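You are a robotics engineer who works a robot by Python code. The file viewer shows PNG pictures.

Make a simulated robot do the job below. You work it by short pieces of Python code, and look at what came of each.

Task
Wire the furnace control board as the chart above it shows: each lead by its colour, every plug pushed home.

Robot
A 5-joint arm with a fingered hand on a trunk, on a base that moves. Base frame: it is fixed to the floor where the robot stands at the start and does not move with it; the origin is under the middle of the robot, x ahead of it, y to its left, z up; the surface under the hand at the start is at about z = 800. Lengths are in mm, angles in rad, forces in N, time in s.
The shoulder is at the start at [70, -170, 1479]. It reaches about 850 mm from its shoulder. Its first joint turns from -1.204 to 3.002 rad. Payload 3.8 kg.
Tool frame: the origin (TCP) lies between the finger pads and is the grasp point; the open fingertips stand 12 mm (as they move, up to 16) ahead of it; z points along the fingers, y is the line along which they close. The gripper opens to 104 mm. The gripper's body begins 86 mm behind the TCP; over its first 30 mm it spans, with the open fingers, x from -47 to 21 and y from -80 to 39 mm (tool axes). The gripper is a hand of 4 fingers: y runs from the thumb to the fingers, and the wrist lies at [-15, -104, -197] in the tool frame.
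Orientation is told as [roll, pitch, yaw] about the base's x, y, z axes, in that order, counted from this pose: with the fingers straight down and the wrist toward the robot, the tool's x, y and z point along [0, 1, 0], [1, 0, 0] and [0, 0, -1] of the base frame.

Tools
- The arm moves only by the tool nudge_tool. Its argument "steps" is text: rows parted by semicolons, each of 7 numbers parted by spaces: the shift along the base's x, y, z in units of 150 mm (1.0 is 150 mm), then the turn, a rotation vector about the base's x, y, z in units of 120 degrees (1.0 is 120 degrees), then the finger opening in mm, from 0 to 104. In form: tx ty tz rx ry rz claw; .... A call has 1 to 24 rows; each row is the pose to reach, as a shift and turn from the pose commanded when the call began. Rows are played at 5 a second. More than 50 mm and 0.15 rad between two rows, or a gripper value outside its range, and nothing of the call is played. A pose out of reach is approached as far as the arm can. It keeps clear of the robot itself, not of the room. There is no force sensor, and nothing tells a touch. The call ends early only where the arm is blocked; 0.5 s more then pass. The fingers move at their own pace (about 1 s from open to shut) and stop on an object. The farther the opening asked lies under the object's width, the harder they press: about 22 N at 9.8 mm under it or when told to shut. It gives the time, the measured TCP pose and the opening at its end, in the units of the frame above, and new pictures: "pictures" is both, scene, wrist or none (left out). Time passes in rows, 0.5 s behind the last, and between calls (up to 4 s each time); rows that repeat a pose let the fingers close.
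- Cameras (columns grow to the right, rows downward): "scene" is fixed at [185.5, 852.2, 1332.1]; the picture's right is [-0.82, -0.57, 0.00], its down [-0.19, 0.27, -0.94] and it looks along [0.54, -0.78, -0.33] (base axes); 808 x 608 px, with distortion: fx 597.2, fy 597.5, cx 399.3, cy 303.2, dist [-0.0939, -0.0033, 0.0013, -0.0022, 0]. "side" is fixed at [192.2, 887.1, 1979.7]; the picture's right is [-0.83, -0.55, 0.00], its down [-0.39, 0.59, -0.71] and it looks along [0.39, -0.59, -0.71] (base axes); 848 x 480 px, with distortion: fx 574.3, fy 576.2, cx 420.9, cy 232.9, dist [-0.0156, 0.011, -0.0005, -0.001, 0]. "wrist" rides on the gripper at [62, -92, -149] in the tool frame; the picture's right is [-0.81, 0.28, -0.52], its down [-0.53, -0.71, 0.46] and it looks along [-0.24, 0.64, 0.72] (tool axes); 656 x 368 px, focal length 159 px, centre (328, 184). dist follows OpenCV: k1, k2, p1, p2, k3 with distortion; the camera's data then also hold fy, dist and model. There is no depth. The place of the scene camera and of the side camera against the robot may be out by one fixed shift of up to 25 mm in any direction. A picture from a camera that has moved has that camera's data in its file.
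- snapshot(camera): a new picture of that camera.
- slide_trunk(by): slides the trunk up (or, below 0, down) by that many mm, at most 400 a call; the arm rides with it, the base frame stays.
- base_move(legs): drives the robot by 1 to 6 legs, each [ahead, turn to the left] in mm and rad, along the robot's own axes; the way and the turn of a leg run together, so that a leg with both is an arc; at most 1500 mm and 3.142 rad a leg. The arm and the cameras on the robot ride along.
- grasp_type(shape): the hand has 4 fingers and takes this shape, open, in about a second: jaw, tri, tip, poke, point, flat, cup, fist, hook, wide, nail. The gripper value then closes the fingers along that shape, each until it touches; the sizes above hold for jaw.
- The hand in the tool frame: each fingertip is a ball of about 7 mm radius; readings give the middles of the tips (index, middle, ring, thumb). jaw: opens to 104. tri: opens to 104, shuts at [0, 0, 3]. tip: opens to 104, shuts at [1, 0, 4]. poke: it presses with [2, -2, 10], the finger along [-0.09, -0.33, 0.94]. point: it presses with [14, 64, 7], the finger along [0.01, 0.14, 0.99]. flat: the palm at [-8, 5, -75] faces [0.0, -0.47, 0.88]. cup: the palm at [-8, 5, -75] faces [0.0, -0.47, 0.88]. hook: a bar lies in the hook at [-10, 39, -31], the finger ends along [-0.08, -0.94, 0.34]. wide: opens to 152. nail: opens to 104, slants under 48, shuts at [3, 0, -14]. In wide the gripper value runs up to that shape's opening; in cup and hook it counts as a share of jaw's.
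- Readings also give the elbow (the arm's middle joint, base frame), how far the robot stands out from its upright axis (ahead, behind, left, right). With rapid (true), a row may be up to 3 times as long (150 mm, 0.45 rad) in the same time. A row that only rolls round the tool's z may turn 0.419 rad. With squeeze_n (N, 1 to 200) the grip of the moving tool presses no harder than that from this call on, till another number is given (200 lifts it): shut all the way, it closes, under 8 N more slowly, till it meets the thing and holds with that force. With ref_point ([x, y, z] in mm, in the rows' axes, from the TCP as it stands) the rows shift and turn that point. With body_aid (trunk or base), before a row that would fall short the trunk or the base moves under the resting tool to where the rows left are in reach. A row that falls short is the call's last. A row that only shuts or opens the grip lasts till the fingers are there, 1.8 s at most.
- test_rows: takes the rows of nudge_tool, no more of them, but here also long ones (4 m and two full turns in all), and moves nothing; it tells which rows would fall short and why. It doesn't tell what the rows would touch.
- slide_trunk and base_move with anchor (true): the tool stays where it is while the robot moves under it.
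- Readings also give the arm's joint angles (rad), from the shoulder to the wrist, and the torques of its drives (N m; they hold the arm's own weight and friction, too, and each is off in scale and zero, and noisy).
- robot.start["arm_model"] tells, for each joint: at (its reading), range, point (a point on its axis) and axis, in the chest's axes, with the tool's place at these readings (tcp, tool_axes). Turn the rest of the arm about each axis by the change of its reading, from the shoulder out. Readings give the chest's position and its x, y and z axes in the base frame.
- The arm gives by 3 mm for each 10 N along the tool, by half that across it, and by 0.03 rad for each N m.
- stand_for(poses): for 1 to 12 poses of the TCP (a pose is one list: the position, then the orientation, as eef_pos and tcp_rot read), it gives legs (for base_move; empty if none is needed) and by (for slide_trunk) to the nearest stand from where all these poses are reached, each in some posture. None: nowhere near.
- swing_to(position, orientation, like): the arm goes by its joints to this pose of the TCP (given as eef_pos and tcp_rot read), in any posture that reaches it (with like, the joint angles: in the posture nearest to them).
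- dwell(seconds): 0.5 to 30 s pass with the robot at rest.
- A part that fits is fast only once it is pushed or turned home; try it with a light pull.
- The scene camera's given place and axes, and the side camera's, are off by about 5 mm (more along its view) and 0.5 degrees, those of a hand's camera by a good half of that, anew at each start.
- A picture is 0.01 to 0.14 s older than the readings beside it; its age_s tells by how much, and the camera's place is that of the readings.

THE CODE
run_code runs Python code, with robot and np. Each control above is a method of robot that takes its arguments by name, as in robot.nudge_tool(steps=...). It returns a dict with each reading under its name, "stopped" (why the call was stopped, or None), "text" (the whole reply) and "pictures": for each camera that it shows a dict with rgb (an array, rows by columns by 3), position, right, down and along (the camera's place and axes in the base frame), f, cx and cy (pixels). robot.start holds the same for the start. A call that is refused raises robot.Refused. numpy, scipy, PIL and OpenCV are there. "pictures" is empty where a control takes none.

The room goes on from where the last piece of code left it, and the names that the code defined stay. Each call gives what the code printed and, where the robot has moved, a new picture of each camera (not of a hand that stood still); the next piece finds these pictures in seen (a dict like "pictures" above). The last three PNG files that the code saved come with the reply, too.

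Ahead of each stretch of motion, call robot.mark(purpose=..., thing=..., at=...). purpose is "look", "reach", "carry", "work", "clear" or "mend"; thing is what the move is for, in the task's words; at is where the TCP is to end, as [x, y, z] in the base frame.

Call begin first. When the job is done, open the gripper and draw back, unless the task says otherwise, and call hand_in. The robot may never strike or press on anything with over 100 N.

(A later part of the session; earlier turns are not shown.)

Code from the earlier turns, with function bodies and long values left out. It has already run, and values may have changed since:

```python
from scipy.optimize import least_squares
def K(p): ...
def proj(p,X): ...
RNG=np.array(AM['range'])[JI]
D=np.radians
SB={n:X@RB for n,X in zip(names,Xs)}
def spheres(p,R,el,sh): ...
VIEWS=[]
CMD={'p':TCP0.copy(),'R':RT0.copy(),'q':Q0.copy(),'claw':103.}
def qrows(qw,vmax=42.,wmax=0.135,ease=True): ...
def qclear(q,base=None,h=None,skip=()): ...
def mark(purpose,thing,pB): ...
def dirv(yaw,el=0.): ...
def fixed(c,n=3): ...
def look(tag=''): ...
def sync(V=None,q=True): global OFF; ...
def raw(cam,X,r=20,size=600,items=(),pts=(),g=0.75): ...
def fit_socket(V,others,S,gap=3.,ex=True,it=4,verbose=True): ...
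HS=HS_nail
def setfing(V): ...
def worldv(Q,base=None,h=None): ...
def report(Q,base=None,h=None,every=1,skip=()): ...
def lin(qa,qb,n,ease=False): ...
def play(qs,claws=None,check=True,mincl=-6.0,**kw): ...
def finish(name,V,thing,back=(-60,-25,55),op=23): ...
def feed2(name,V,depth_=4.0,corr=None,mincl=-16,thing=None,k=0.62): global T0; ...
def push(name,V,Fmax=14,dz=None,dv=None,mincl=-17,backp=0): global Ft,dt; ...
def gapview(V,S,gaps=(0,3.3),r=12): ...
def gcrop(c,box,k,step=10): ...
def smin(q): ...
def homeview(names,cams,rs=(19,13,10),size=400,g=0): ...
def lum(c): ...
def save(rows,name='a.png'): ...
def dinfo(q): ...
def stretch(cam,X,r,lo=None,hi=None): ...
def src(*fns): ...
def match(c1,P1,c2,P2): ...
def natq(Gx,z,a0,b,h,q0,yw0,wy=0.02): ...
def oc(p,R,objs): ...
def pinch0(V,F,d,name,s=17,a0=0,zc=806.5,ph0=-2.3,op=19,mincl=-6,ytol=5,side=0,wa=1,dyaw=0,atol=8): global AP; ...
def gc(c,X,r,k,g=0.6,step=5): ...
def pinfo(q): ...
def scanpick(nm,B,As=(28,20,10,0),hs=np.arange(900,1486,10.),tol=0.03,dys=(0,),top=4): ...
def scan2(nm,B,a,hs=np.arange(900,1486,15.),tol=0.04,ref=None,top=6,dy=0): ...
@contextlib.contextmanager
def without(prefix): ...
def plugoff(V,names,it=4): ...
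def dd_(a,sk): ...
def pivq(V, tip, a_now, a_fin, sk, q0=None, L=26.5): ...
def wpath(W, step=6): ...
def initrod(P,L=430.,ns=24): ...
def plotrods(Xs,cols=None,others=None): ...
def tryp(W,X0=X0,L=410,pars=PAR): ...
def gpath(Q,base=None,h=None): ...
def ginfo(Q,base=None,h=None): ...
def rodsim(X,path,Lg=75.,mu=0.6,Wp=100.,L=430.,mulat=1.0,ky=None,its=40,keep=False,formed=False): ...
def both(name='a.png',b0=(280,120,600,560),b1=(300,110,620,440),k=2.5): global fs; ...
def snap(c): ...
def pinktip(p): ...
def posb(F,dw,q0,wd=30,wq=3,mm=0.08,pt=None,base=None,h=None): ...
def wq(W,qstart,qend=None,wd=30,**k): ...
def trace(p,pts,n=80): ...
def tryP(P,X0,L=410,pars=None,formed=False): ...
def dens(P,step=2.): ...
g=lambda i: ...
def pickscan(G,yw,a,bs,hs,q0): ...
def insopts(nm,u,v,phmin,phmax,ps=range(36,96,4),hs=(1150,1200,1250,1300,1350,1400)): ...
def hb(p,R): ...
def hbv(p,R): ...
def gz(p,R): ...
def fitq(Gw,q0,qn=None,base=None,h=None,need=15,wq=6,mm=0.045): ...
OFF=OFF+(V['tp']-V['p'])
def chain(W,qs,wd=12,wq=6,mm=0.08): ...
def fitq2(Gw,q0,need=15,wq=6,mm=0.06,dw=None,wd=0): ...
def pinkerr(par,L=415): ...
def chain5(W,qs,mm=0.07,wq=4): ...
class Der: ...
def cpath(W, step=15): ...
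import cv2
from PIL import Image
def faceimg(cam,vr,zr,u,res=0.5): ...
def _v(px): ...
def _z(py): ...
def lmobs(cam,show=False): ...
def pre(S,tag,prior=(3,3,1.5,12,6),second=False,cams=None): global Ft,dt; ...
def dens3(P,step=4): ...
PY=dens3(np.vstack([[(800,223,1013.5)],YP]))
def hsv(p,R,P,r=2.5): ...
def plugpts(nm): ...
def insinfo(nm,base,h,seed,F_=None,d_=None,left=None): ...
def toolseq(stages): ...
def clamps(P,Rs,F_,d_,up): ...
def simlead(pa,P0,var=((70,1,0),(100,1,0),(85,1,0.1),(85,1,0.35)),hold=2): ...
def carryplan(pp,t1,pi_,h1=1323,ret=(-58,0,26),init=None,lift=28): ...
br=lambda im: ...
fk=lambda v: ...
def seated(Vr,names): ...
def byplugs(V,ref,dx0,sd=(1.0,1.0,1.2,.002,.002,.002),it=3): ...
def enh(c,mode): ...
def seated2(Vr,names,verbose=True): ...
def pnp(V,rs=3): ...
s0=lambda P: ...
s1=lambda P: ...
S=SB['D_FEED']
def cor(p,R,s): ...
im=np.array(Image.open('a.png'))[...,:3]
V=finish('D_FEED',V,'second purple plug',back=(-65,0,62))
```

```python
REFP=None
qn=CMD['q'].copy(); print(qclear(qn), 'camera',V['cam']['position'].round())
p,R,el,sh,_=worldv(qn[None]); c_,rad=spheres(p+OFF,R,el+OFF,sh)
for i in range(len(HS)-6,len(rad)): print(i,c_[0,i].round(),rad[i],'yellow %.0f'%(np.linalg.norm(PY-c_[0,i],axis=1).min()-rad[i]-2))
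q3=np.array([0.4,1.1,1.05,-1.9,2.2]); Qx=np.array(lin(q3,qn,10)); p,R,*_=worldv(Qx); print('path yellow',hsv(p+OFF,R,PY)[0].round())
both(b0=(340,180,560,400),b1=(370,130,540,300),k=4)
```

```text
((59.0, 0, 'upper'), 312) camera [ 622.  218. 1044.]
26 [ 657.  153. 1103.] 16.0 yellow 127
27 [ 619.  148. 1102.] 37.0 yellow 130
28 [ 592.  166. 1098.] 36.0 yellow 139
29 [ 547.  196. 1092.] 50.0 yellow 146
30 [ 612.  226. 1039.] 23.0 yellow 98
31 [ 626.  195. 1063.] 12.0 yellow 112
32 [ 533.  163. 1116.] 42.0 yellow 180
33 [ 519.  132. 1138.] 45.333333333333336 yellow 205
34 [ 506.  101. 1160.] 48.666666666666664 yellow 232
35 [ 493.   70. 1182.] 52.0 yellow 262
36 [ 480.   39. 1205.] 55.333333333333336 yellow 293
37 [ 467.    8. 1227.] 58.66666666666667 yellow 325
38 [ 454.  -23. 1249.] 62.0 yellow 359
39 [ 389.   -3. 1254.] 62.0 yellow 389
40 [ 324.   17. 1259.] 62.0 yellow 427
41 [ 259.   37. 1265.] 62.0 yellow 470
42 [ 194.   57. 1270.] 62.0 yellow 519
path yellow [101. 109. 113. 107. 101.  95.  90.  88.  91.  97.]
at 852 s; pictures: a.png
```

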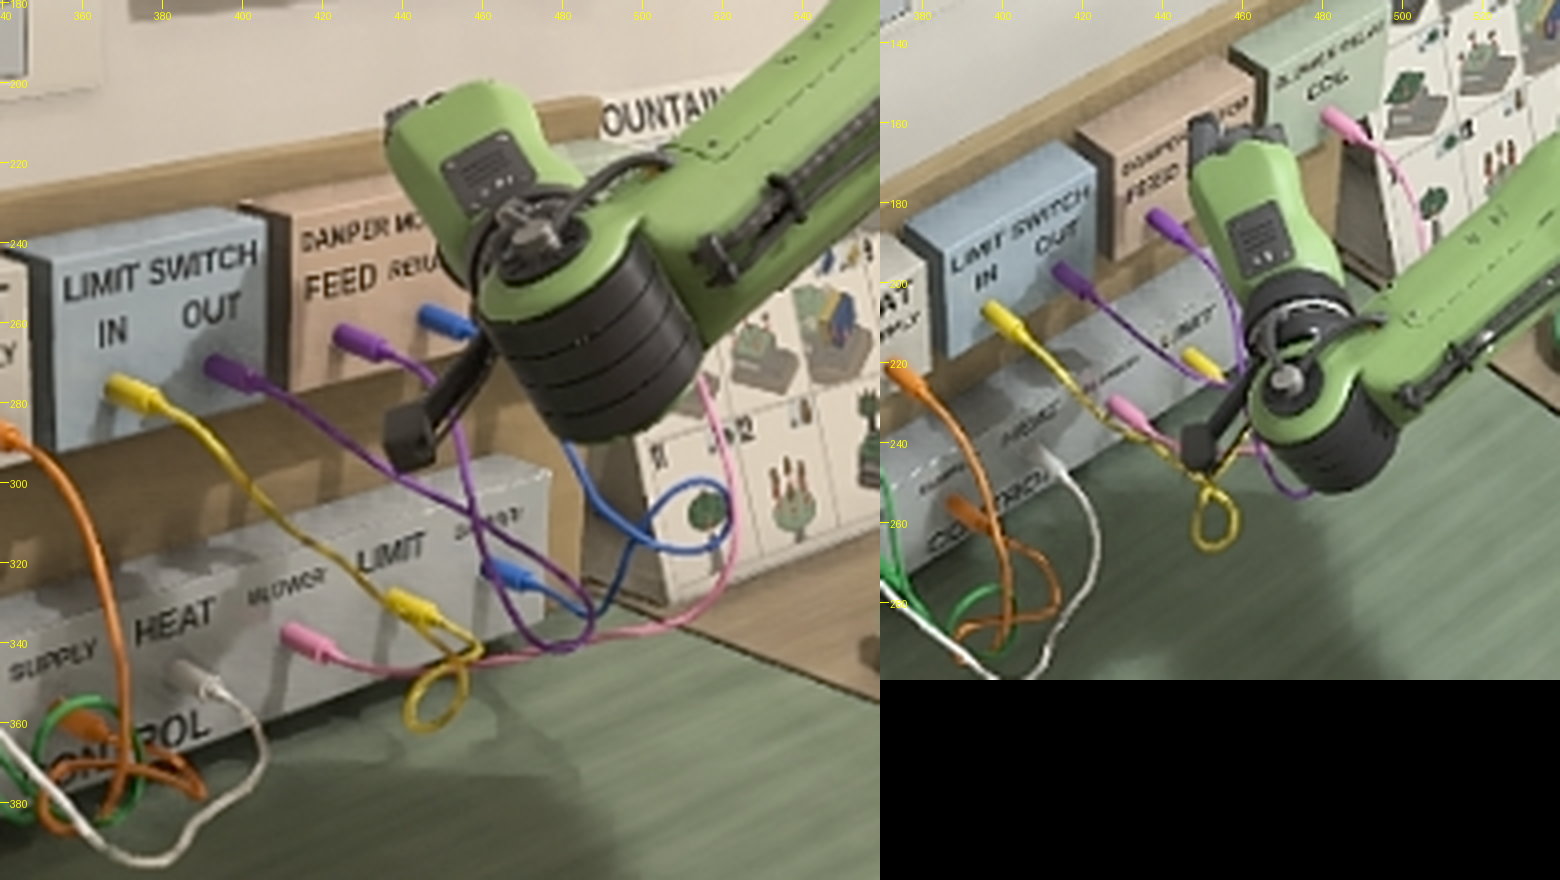

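```python
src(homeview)
fs=[fixed('scene',8),fixed('side',8)]
Vn={'tp':np.array([0,0,3000.]),'tR':np.eye(3),'cam':None}
for n in SB:
    print(n.ljust(10),end=' '); fit_socket(Vn,fs if n not in('D_RETURN',) else fs[:1],SB[n],0.5,ex=False)
```

```text
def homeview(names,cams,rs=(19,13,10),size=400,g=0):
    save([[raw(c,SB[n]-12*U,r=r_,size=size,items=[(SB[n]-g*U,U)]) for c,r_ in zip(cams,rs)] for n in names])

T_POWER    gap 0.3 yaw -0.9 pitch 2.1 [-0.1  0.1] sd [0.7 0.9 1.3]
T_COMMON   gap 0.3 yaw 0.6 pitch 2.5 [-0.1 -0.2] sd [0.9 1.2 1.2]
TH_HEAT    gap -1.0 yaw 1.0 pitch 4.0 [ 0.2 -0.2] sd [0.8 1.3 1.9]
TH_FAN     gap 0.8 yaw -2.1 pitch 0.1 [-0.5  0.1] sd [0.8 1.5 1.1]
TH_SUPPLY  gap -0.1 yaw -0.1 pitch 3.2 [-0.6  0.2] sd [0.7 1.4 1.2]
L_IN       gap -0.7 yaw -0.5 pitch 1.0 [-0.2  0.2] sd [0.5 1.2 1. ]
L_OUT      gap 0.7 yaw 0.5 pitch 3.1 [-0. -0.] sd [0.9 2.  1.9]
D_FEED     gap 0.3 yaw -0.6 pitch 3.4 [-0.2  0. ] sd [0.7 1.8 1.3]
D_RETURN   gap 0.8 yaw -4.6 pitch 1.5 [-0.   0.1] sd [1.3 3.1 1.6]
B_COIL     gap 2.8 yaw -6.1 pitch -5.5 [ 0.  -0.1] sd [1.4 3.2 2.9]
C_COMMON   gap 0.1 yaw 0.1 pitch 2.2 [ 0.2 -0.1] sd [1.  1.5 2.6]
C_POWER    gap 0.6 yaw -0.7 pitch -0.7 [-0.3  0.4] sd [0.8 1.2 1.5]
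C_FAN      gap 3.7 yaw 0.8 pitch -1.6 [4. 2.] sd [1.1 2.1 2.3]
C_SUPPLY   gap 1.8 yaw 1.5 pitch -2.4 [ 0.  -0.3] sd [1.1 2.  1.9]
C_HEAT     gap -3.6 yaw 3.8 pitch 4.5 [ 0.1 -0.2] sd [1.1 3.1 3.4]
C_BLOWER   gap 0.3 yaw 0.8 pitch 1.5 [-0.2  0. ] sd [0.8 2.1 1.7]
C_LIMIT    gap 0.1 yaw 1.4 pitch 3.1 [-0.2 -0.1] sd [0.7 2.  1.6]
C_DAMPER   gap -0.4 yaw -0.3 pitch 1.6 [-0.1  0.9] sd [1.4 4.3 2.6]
at 852 s; pictures: none, as the robot has not moved
```

```python
rec=[v for v in VIEWS[-26:] if 'cam' in v]
def bestviews(n,k=2):
    o=[]
    for v in rec:
        c=v['cam']; X=SB[n]-[6,0,0]; r_=X-c['position']; dist=np.linalg.norm(r_)
        if r_@c['along']<30: continue
        px=proj(c,np.array([SB[n],SB[n]-[1,0,0],SB[n]-[28,0,0]]))
        if (px[:,0]<8).any() or (px[:,0]>648).any() or (px[:,1]<8).any() or (px[:,1]>360).any(): continue
        hand=lambda u:(u[0]>315 and u[1]>138 and u[1]<265) or (u[0]>430 and u[1]>138)
        if hand(px[0]) or hand(px[2]): continue
        if n=='D_FEED' and v is not VIEWS[-1]: continue
        o.append((np.linalg.norm(px[1]-px[0])*(1-abs(r_[0])/dist*0.6),v))
    o.sort(key=lambda x:-x[0]); return o[:k]
def tile(n,v,size=300):
    c=v['cam']; px=proj(c,np.array([SB[n],SB[n]-[28,0,0]])); r_=max(int(np.linalg.norm(px[1]-px[0])*0.9),10)
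    im=np.ascontiguousarray(raw(c,SB[n]-[10,0,0],r=r_,size=size,pts=[SB[n]],g=0.7)); cv2.putText(im,n+' '+v['tag'][:14],(3,15),0,0.45,(0,255,255),1); return im
names=list(SB); tiles=[]
for n in names:
    bv=bestviews(n,1); tiles.append(tile(n,bv[0][1]) if bv else np.zeros((300,300,3),np.uint8))
save([tiles[:6],tiles[6:12],tiles[12:]])
```

```text
at 852 s; pictures: a.png
```

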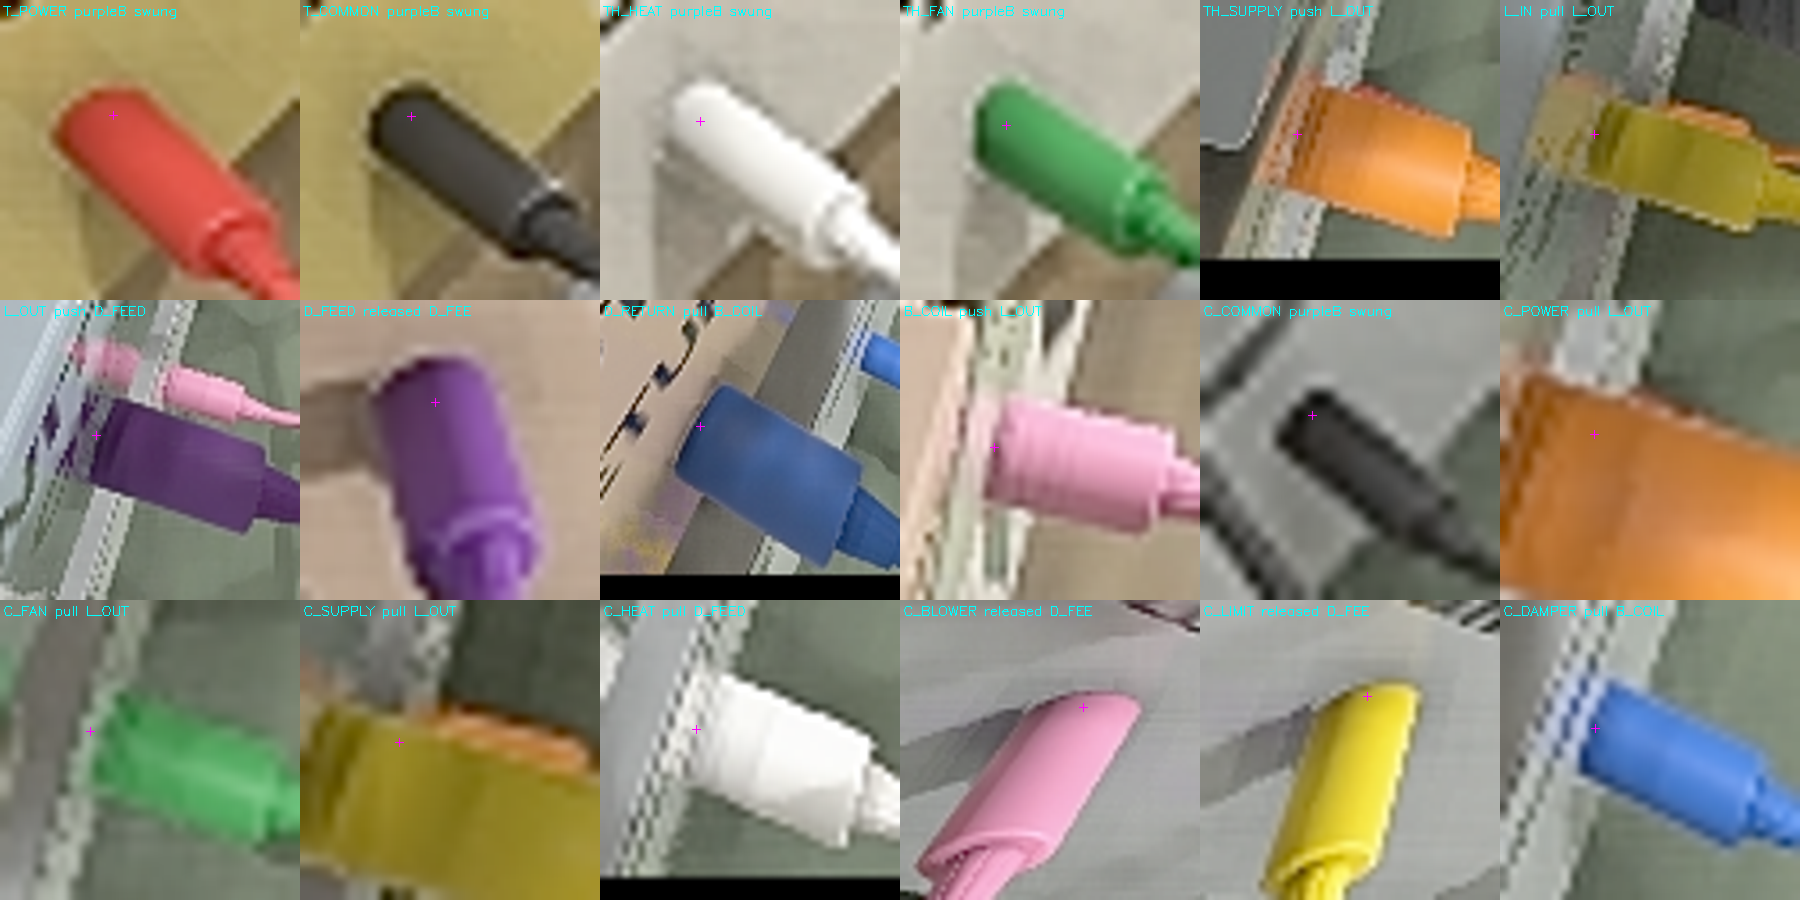

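```python
byt={v['tag']:v for v in VIEWS if 'cam' in v}
rows_=[]
for n,tags in (('C_POWER',('pre L_OUT','purpleB swung','purpleB closed','released L_OUT')),('C_FAN',('pre L_OUT','near L_OUT','purpleB swung','purpleA closed')),('C_SUPPLY',('released L_OUT','purpleB swung','purpleA closed','pink2 closed'))):
    r_=[]
    for t_ in tags:
        c=byt[t_]['cam']; px=proj(c,np.array([SB[n],SB[n]-[28,0,0]])); rr=max(int(np.linalg.norm(px[1]-px[0])*0.95),13)
        im=np.ascontiguousarray(raw(c,SB[n]-[12,0,0],r=rr,size=380,items=[(SB[n],dirv(0,D(2)))],g=0.7)); cv2.putText(im,n+' '+t_,(3,15),0,0.5,(0,255,255),1); r_.append(im)
    rows_.append(r_)
save(rows_)
```

```text
at 852 s; pictures: a.png
```

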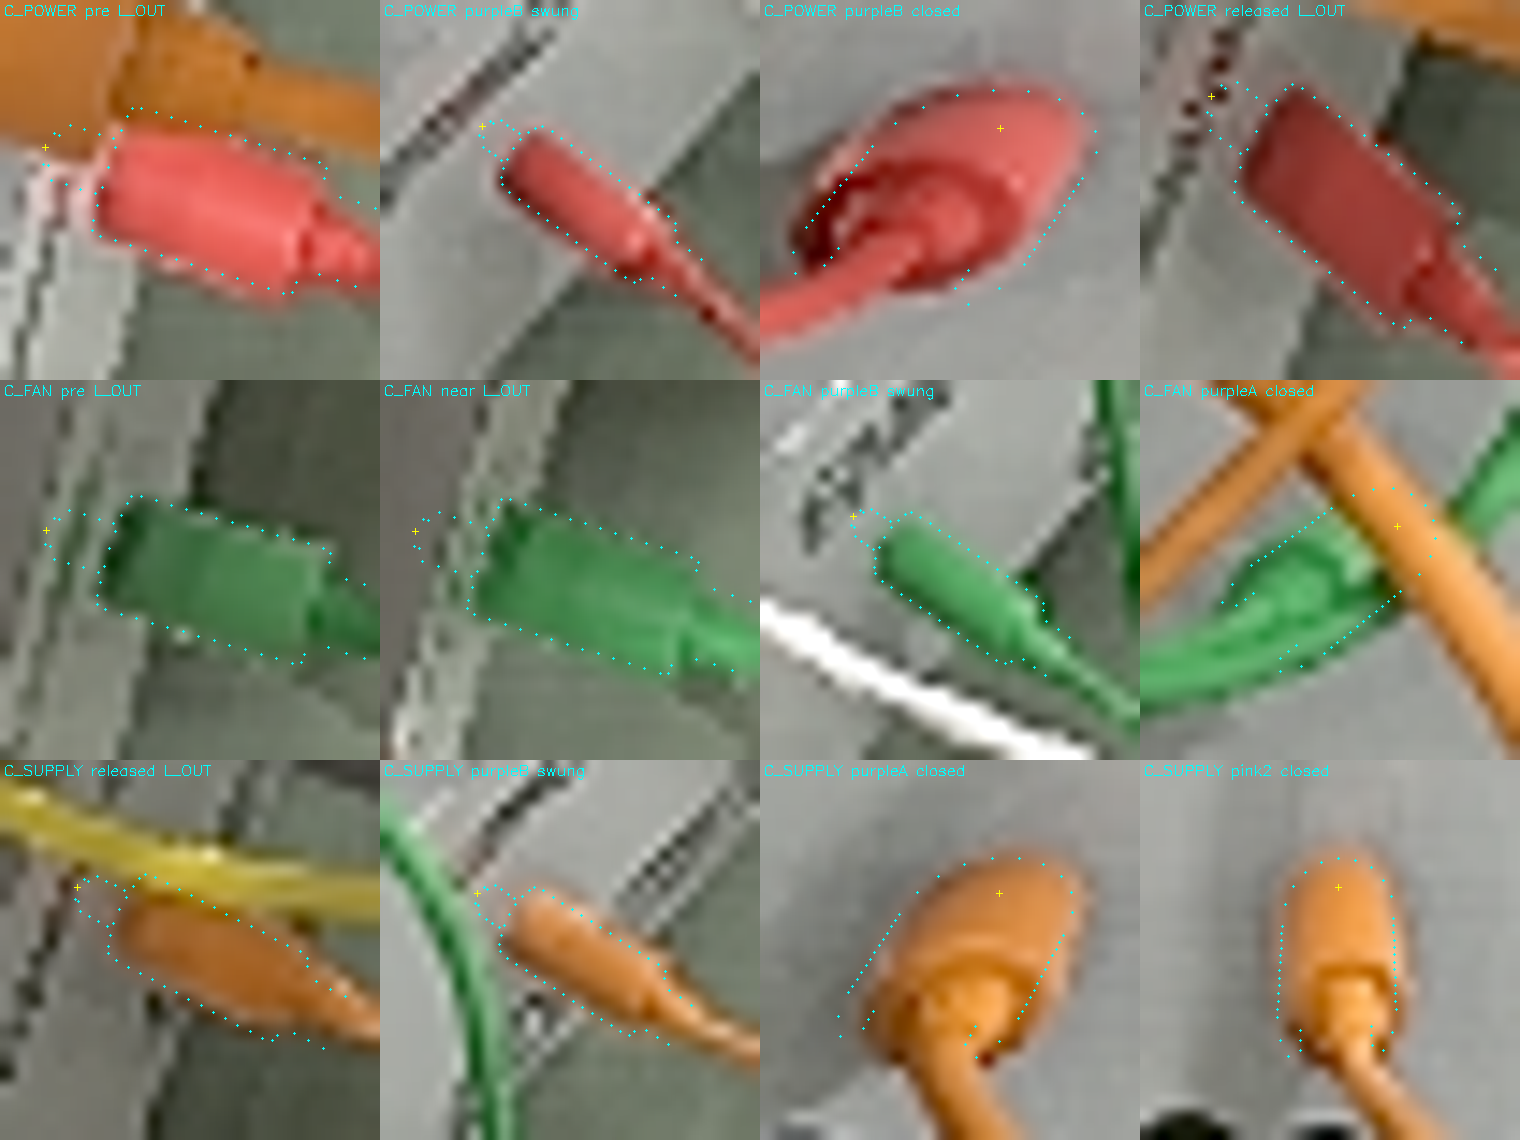

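```python
qn=CMD['q'].copy(); sync(V,q=False)
p0=worldv(qn[None])[0][0]
def f(q):
    p,R,*_=worldv(q[None]); return np.r_[(p[0]-np.array([590,95,1120]))*[1,0.3,0.5],(q-qn)*45]
qt=least_squares(f,qn,bounds=(RNG[:,0]+0.1,RNG[:,1]-0.1)).x
rows=qrows([qn,qt],vmax=36); report(rows,every=1); print([round(smin(q),2) for q in rows])
```

```text
0 [-0.58  1.55  1.7  -1.89  1.62] tcp [ 722.   87. 1080.] yaw 22 el -41 elbow [ 454.  -21. 1254.] cl 66 self 312
1 [-0.58  1.57  1.79 -1.89  1.58] tcp [ 705.  115. 1078.] yaw 27 el -44 elbow [ 455.  -19. 1258.] cl 81 self 310
2 [-0.57  1.58  1.89 -1.9   1.54] tcp [ 685.  141. 1077.] yaw 33 el -47 elbow [ 456.  -16. 1263.] cl 91 self 300
3 [-0.56  1.6   1.99 -1.9   1.5 ] tcp [ 663.  165. 1078.] yaw 38 el -50 elbow [ 457.  -13. 1268.] cl 107 self 287
4 [-0.56  1.62  2.09 -1.9   1.45] tcp [ 639.  187. 1079.] yaw 44 el -53 elbow [ 458.  -10. 1272.] cl 120 self 267
5 [-0.55  1.63  2.19 -1.91  1.41] tcp [ 613.  206. 1081.] yaw 51 el -56 elbow [ 459.   -7. 1277.] cl 135 self 240
6 [-0.55  1.64  2.24 -1.91  1.39] tcp [ 601.  214. 1083.] yaw 54 el -57 elbow [ 459.   -6. 1279.] cl 139 self 228
rows 7 min clear 66.2 self 228 marg 0.10
[np.float64(0.41), np.float64(0.38), np.float64(0.34), np.float64(0.31), np.float64(0.28), np.float64(0.25), np.float64(0.23)]
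at 852 s; pictures: none, as the robot has not moved
```

```python
mark('clear','furnace control board',worldv(qt[None])[0][0])
play(rows,list(np.linspace(40,100,len(rows))))
fs=[fixed('scene',8),fixed('side',8)]
for n in ('L_IN','L_OUT','D_FEED','D_RETURN','B_COIL','C_BLOWER','C_LIMIT','C_DAMPER'):
    print(n.ljust(10),end=' '); fit_socket(Vn,fs,SB[n],0.5,ex=False)
save([[gcrop(fs[0],(135,30,545,455),3,1000)]],'a.png')
save([[gcrop(fs[1],(200,10,560,380),3.4,1000)]],'b.png')
```

```text
t 853.5 stop None | tcp [ 599.3  211.9 1081.3] meas-cmd [-1.7 -1.5 -1.2] [-0.002 -0.002 -0.003] open 95.1 | base [-54.3  70.9  69.5] h 1275.0 | q [-0.557  1.641  2.243 -1.918  1.398] dq [-0.005  0.002  0.005 -0.011  0.004]
L_IN       gap -0.4 yaw -0.3 pitch 1.5 [-0.2  0.2] sd [0.6 1.3 1. ]
L_OUT      gap 1.9 yaw 0.6 pitch 2.4 [-0.1  0. ] sd [0.8 1.8 1.4]
D_FEED     gap 0.2 yaw -0.4 pitch 3.6 [-0.2  0. ] sd [0.7 1.8 1.2]
D_RETURN   gap -0.3 yaw -1.0 pitch 3.6 [-0.1  0.1] sd [0.6 1.4 1.2]
B_COIL     gap 6.0 yaw -11.4 pitch -9.5 [-0.   0.6] sd [2.1 3.1 3.1]
C_BLOWER   gap 2.0 yaw 0.7 pitch -0.3 [1. 0.] sd [0.8 1.8 1.6]
C_LIMIT    gap 1.2 yaw -1.1 pitch 1.5 [-0.1 -0.1] sd [1.  2.7 1.8]
C_DAMPER   gap 0.4 yaw 0.8 pitch 1.3 [-0.1  0.7] sd [0.7 1.9 1.8]
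at 853 s; pictures: scene, wrist, side, a.png, b.png
```

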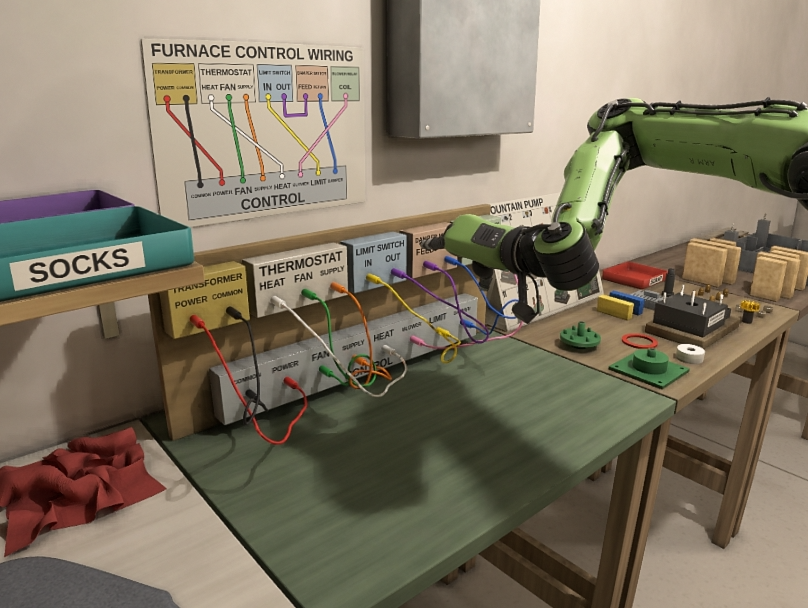

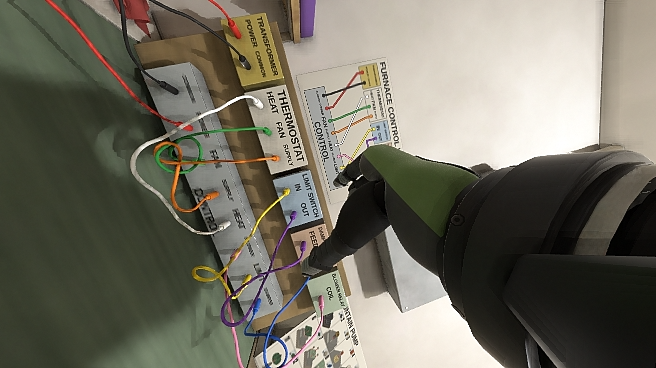

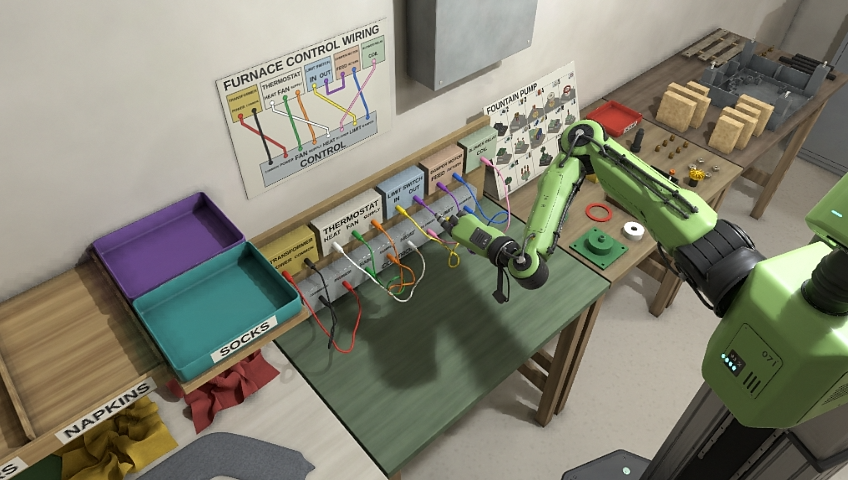

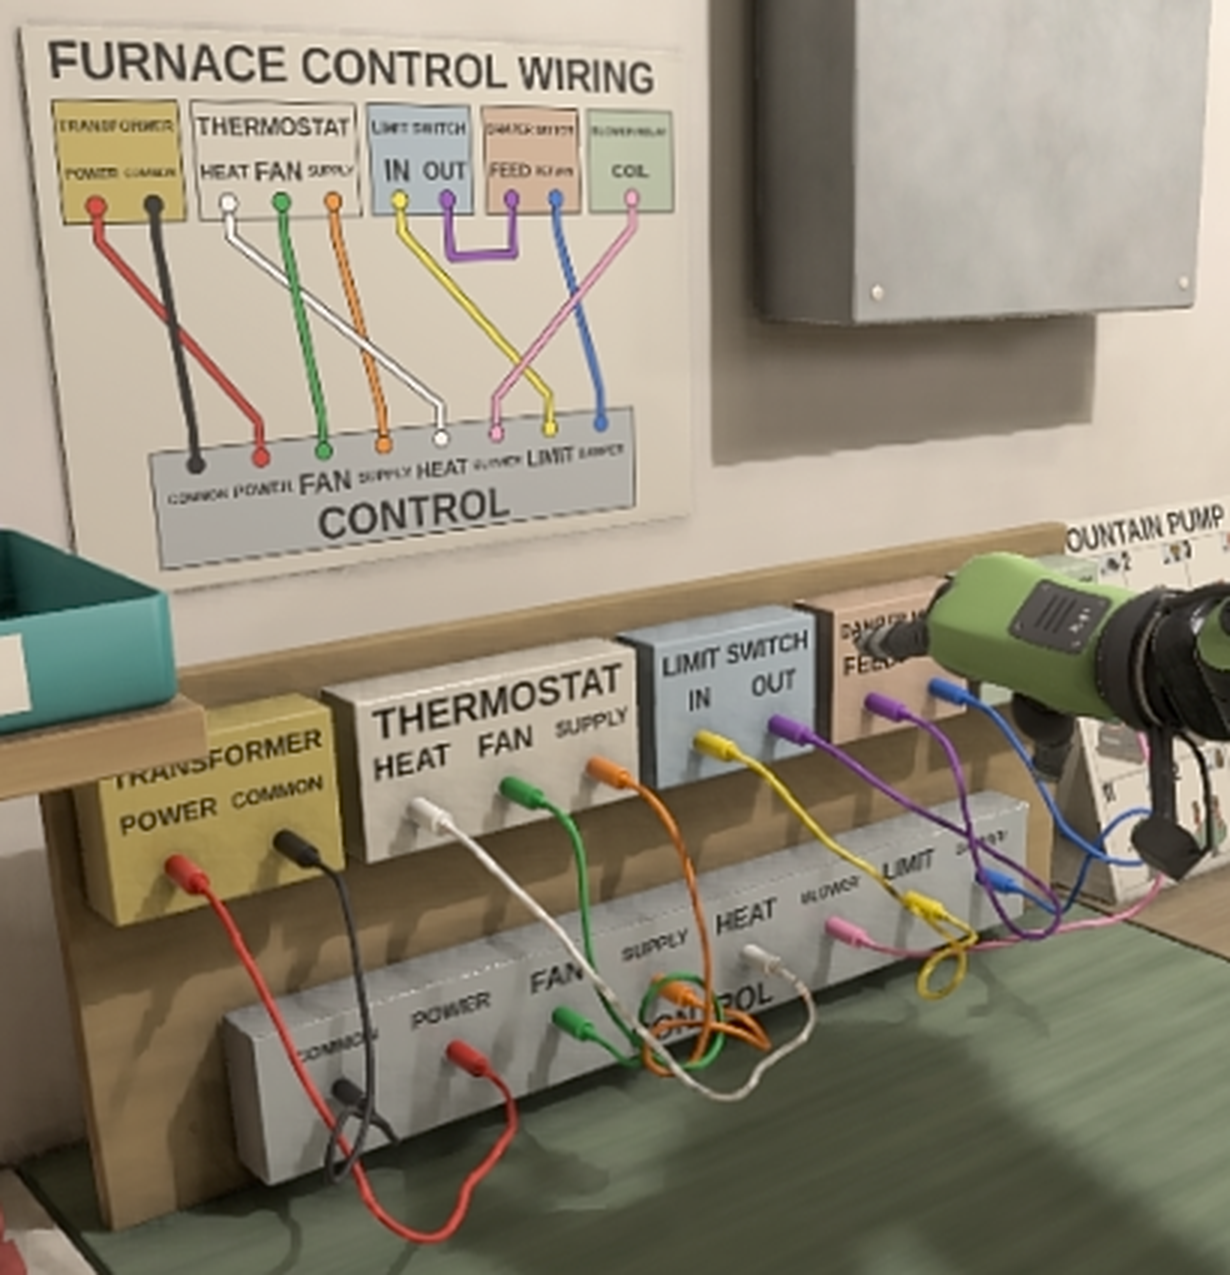

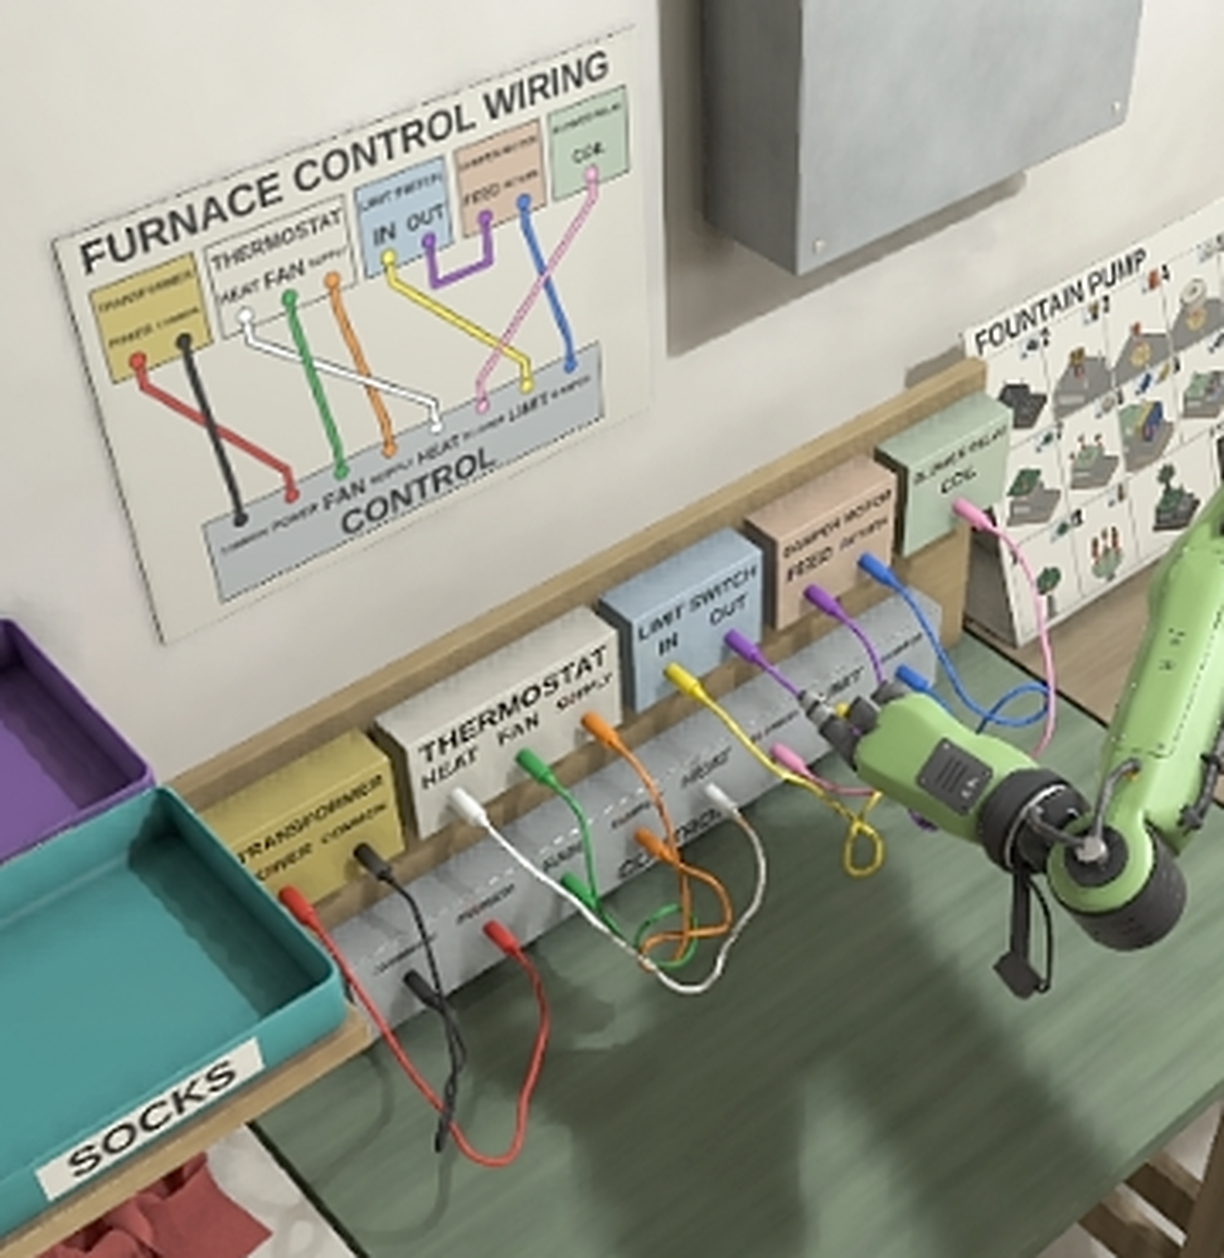

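```python
Vf=look('final'); setfing(Vf)
for n in ('B_COIL','L_OUT','C_BLOWER'):
    print(n,'side only',end=' '); fit_socket(Vn,fs[1:],SB[n],0.5,ex=False)
    print(n,'last grazing view',end=' '); seated2(byt['pull D_FEED'],[n])
it=lambda n:[(SB[n],dirv(0,D(2)))]
save([[raw(fs[1],SB[n]-[12,0,0],r=11,size=380,items=it(n)),raw(fs[0],SB[n]-[12,0,0],r=13,size=380,items=it(n)),raw(byt['pull D_FEED']['cam'],SB[n]-[12,0,0],r=r_,size=380,items=it(n))] for n,r_ in (('B_COIL',18),('L_OUT',42),('C_BLOWER',22))],'a.png')
st0=robot.start['pictures']
save([[np.asarray(st0['side']['rgb']).astype(np.uint8),np.clip(fs[1]['rgb'],0,255).astype(np.uint8)],[np.pad(np.asarray(st0['scene']['rgb']).astype(np.uint8),((0,0),(0,40),(0,0))),np.pad(np.clip(fs[0]['rgb'],0,255).astype(np.uint8),((0,0),(0,40),(0,0)))]],'b.png')
```

```text
landmarks 6 res [0.01 0.06 0.05 0.05 0.1  0.06]
view 0 holes rms 0.06 dx [-0.468  0.044 -1.545  0.001  0.002 -0.001] tcp [ 597.9  211.8 1079.7] vs reading [-1.3 -0.1 -1.6]
B_COIL side only gap 1.7 yaw -2.3 pitch -1.2 [-0.1  0. ] sd [2.  5.7 5.8]
B_COIL last grazing view B_COIL gap 0.8 yaw 0.8
L_OUT side only gap 2.1 yaw -0.1 pitch 1.8 [-0.2  0.1] sd [2.3 5.2 7.1]
L_OUT last grazing view L_OUT gap 0.7 yaw 0.3
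C_BLOWER side only gap 1.7 yaw -0.5 pitch -2.4 [ 1.  -0.2] sd [1.6 3.1 4.9]
C_BLOWER last grazing view C_BLOWER gap 0.8 yaw 3.1
at 853 s; pictures: a.png, b.png
```

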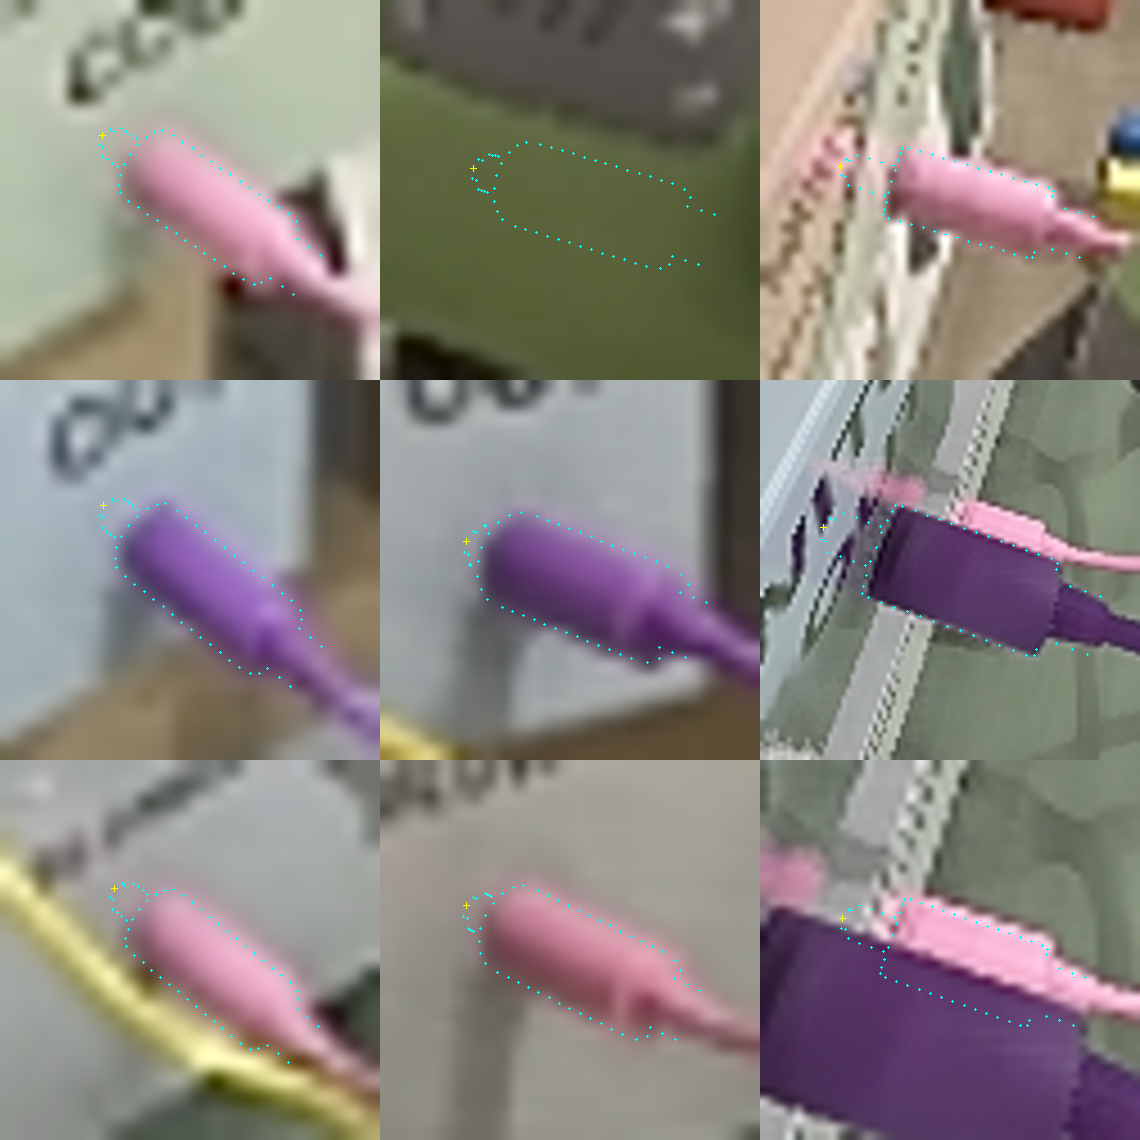

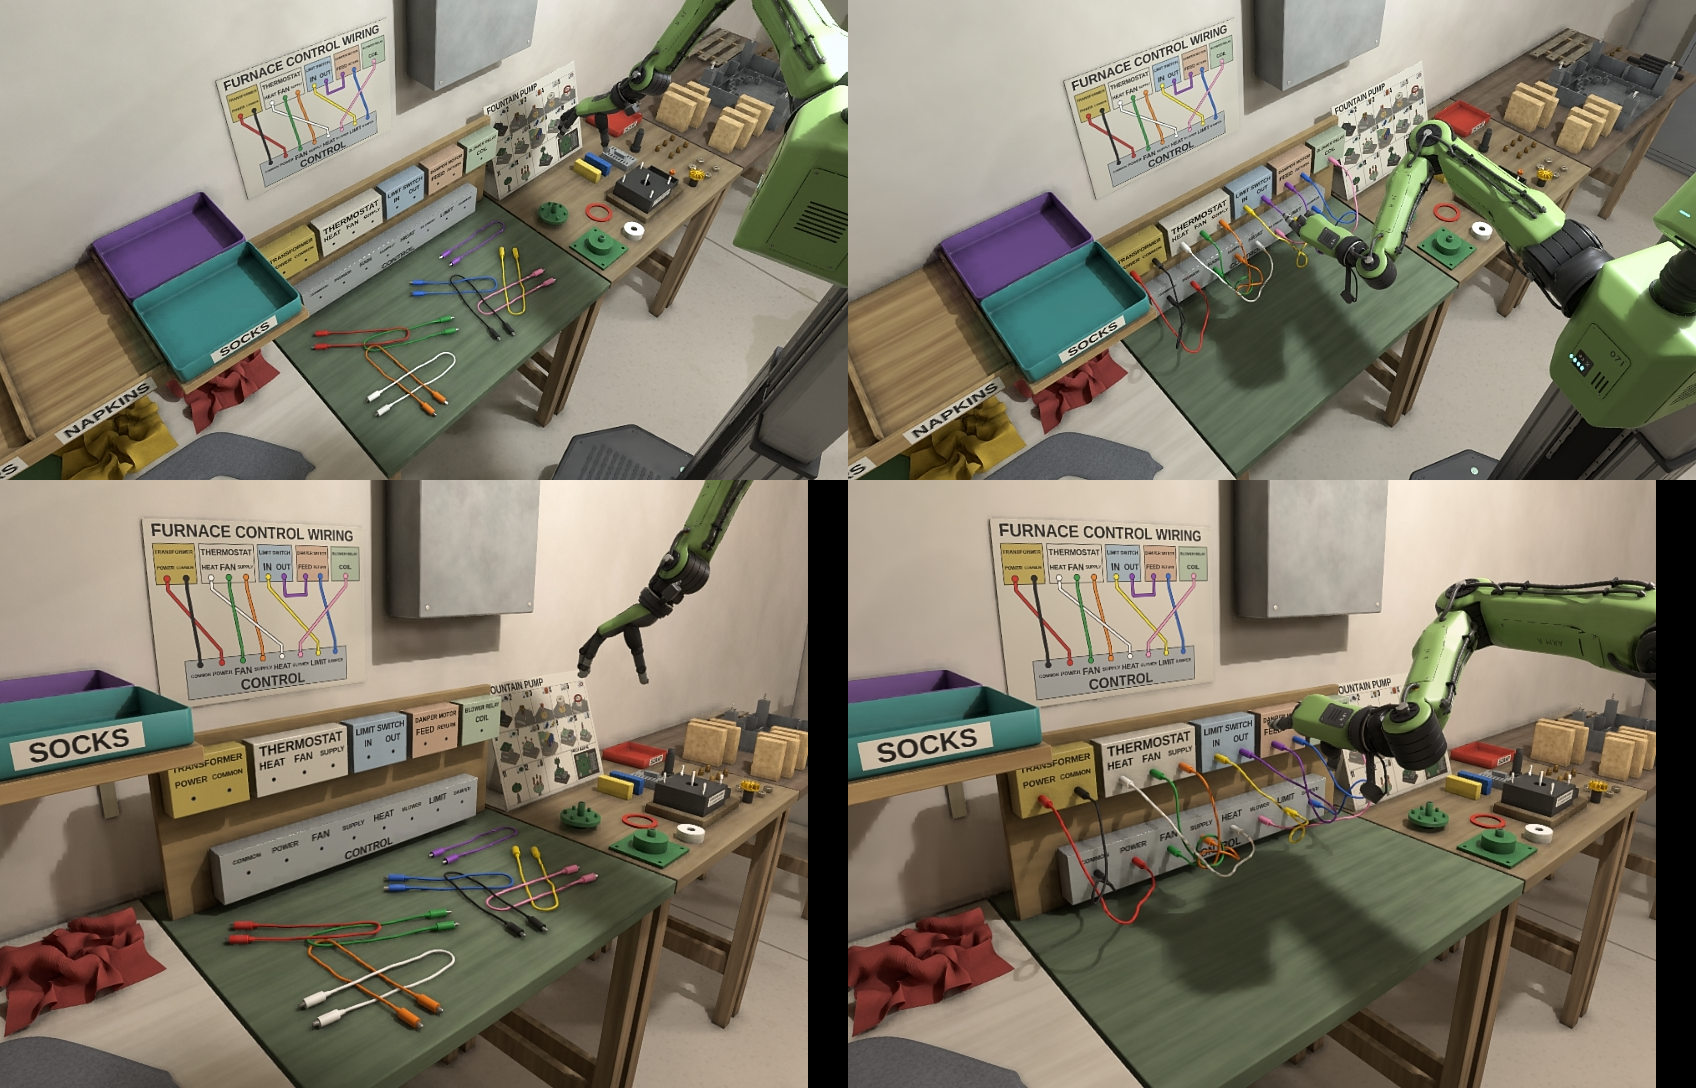

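Request:
hand_in()

```text
Handed in.
```

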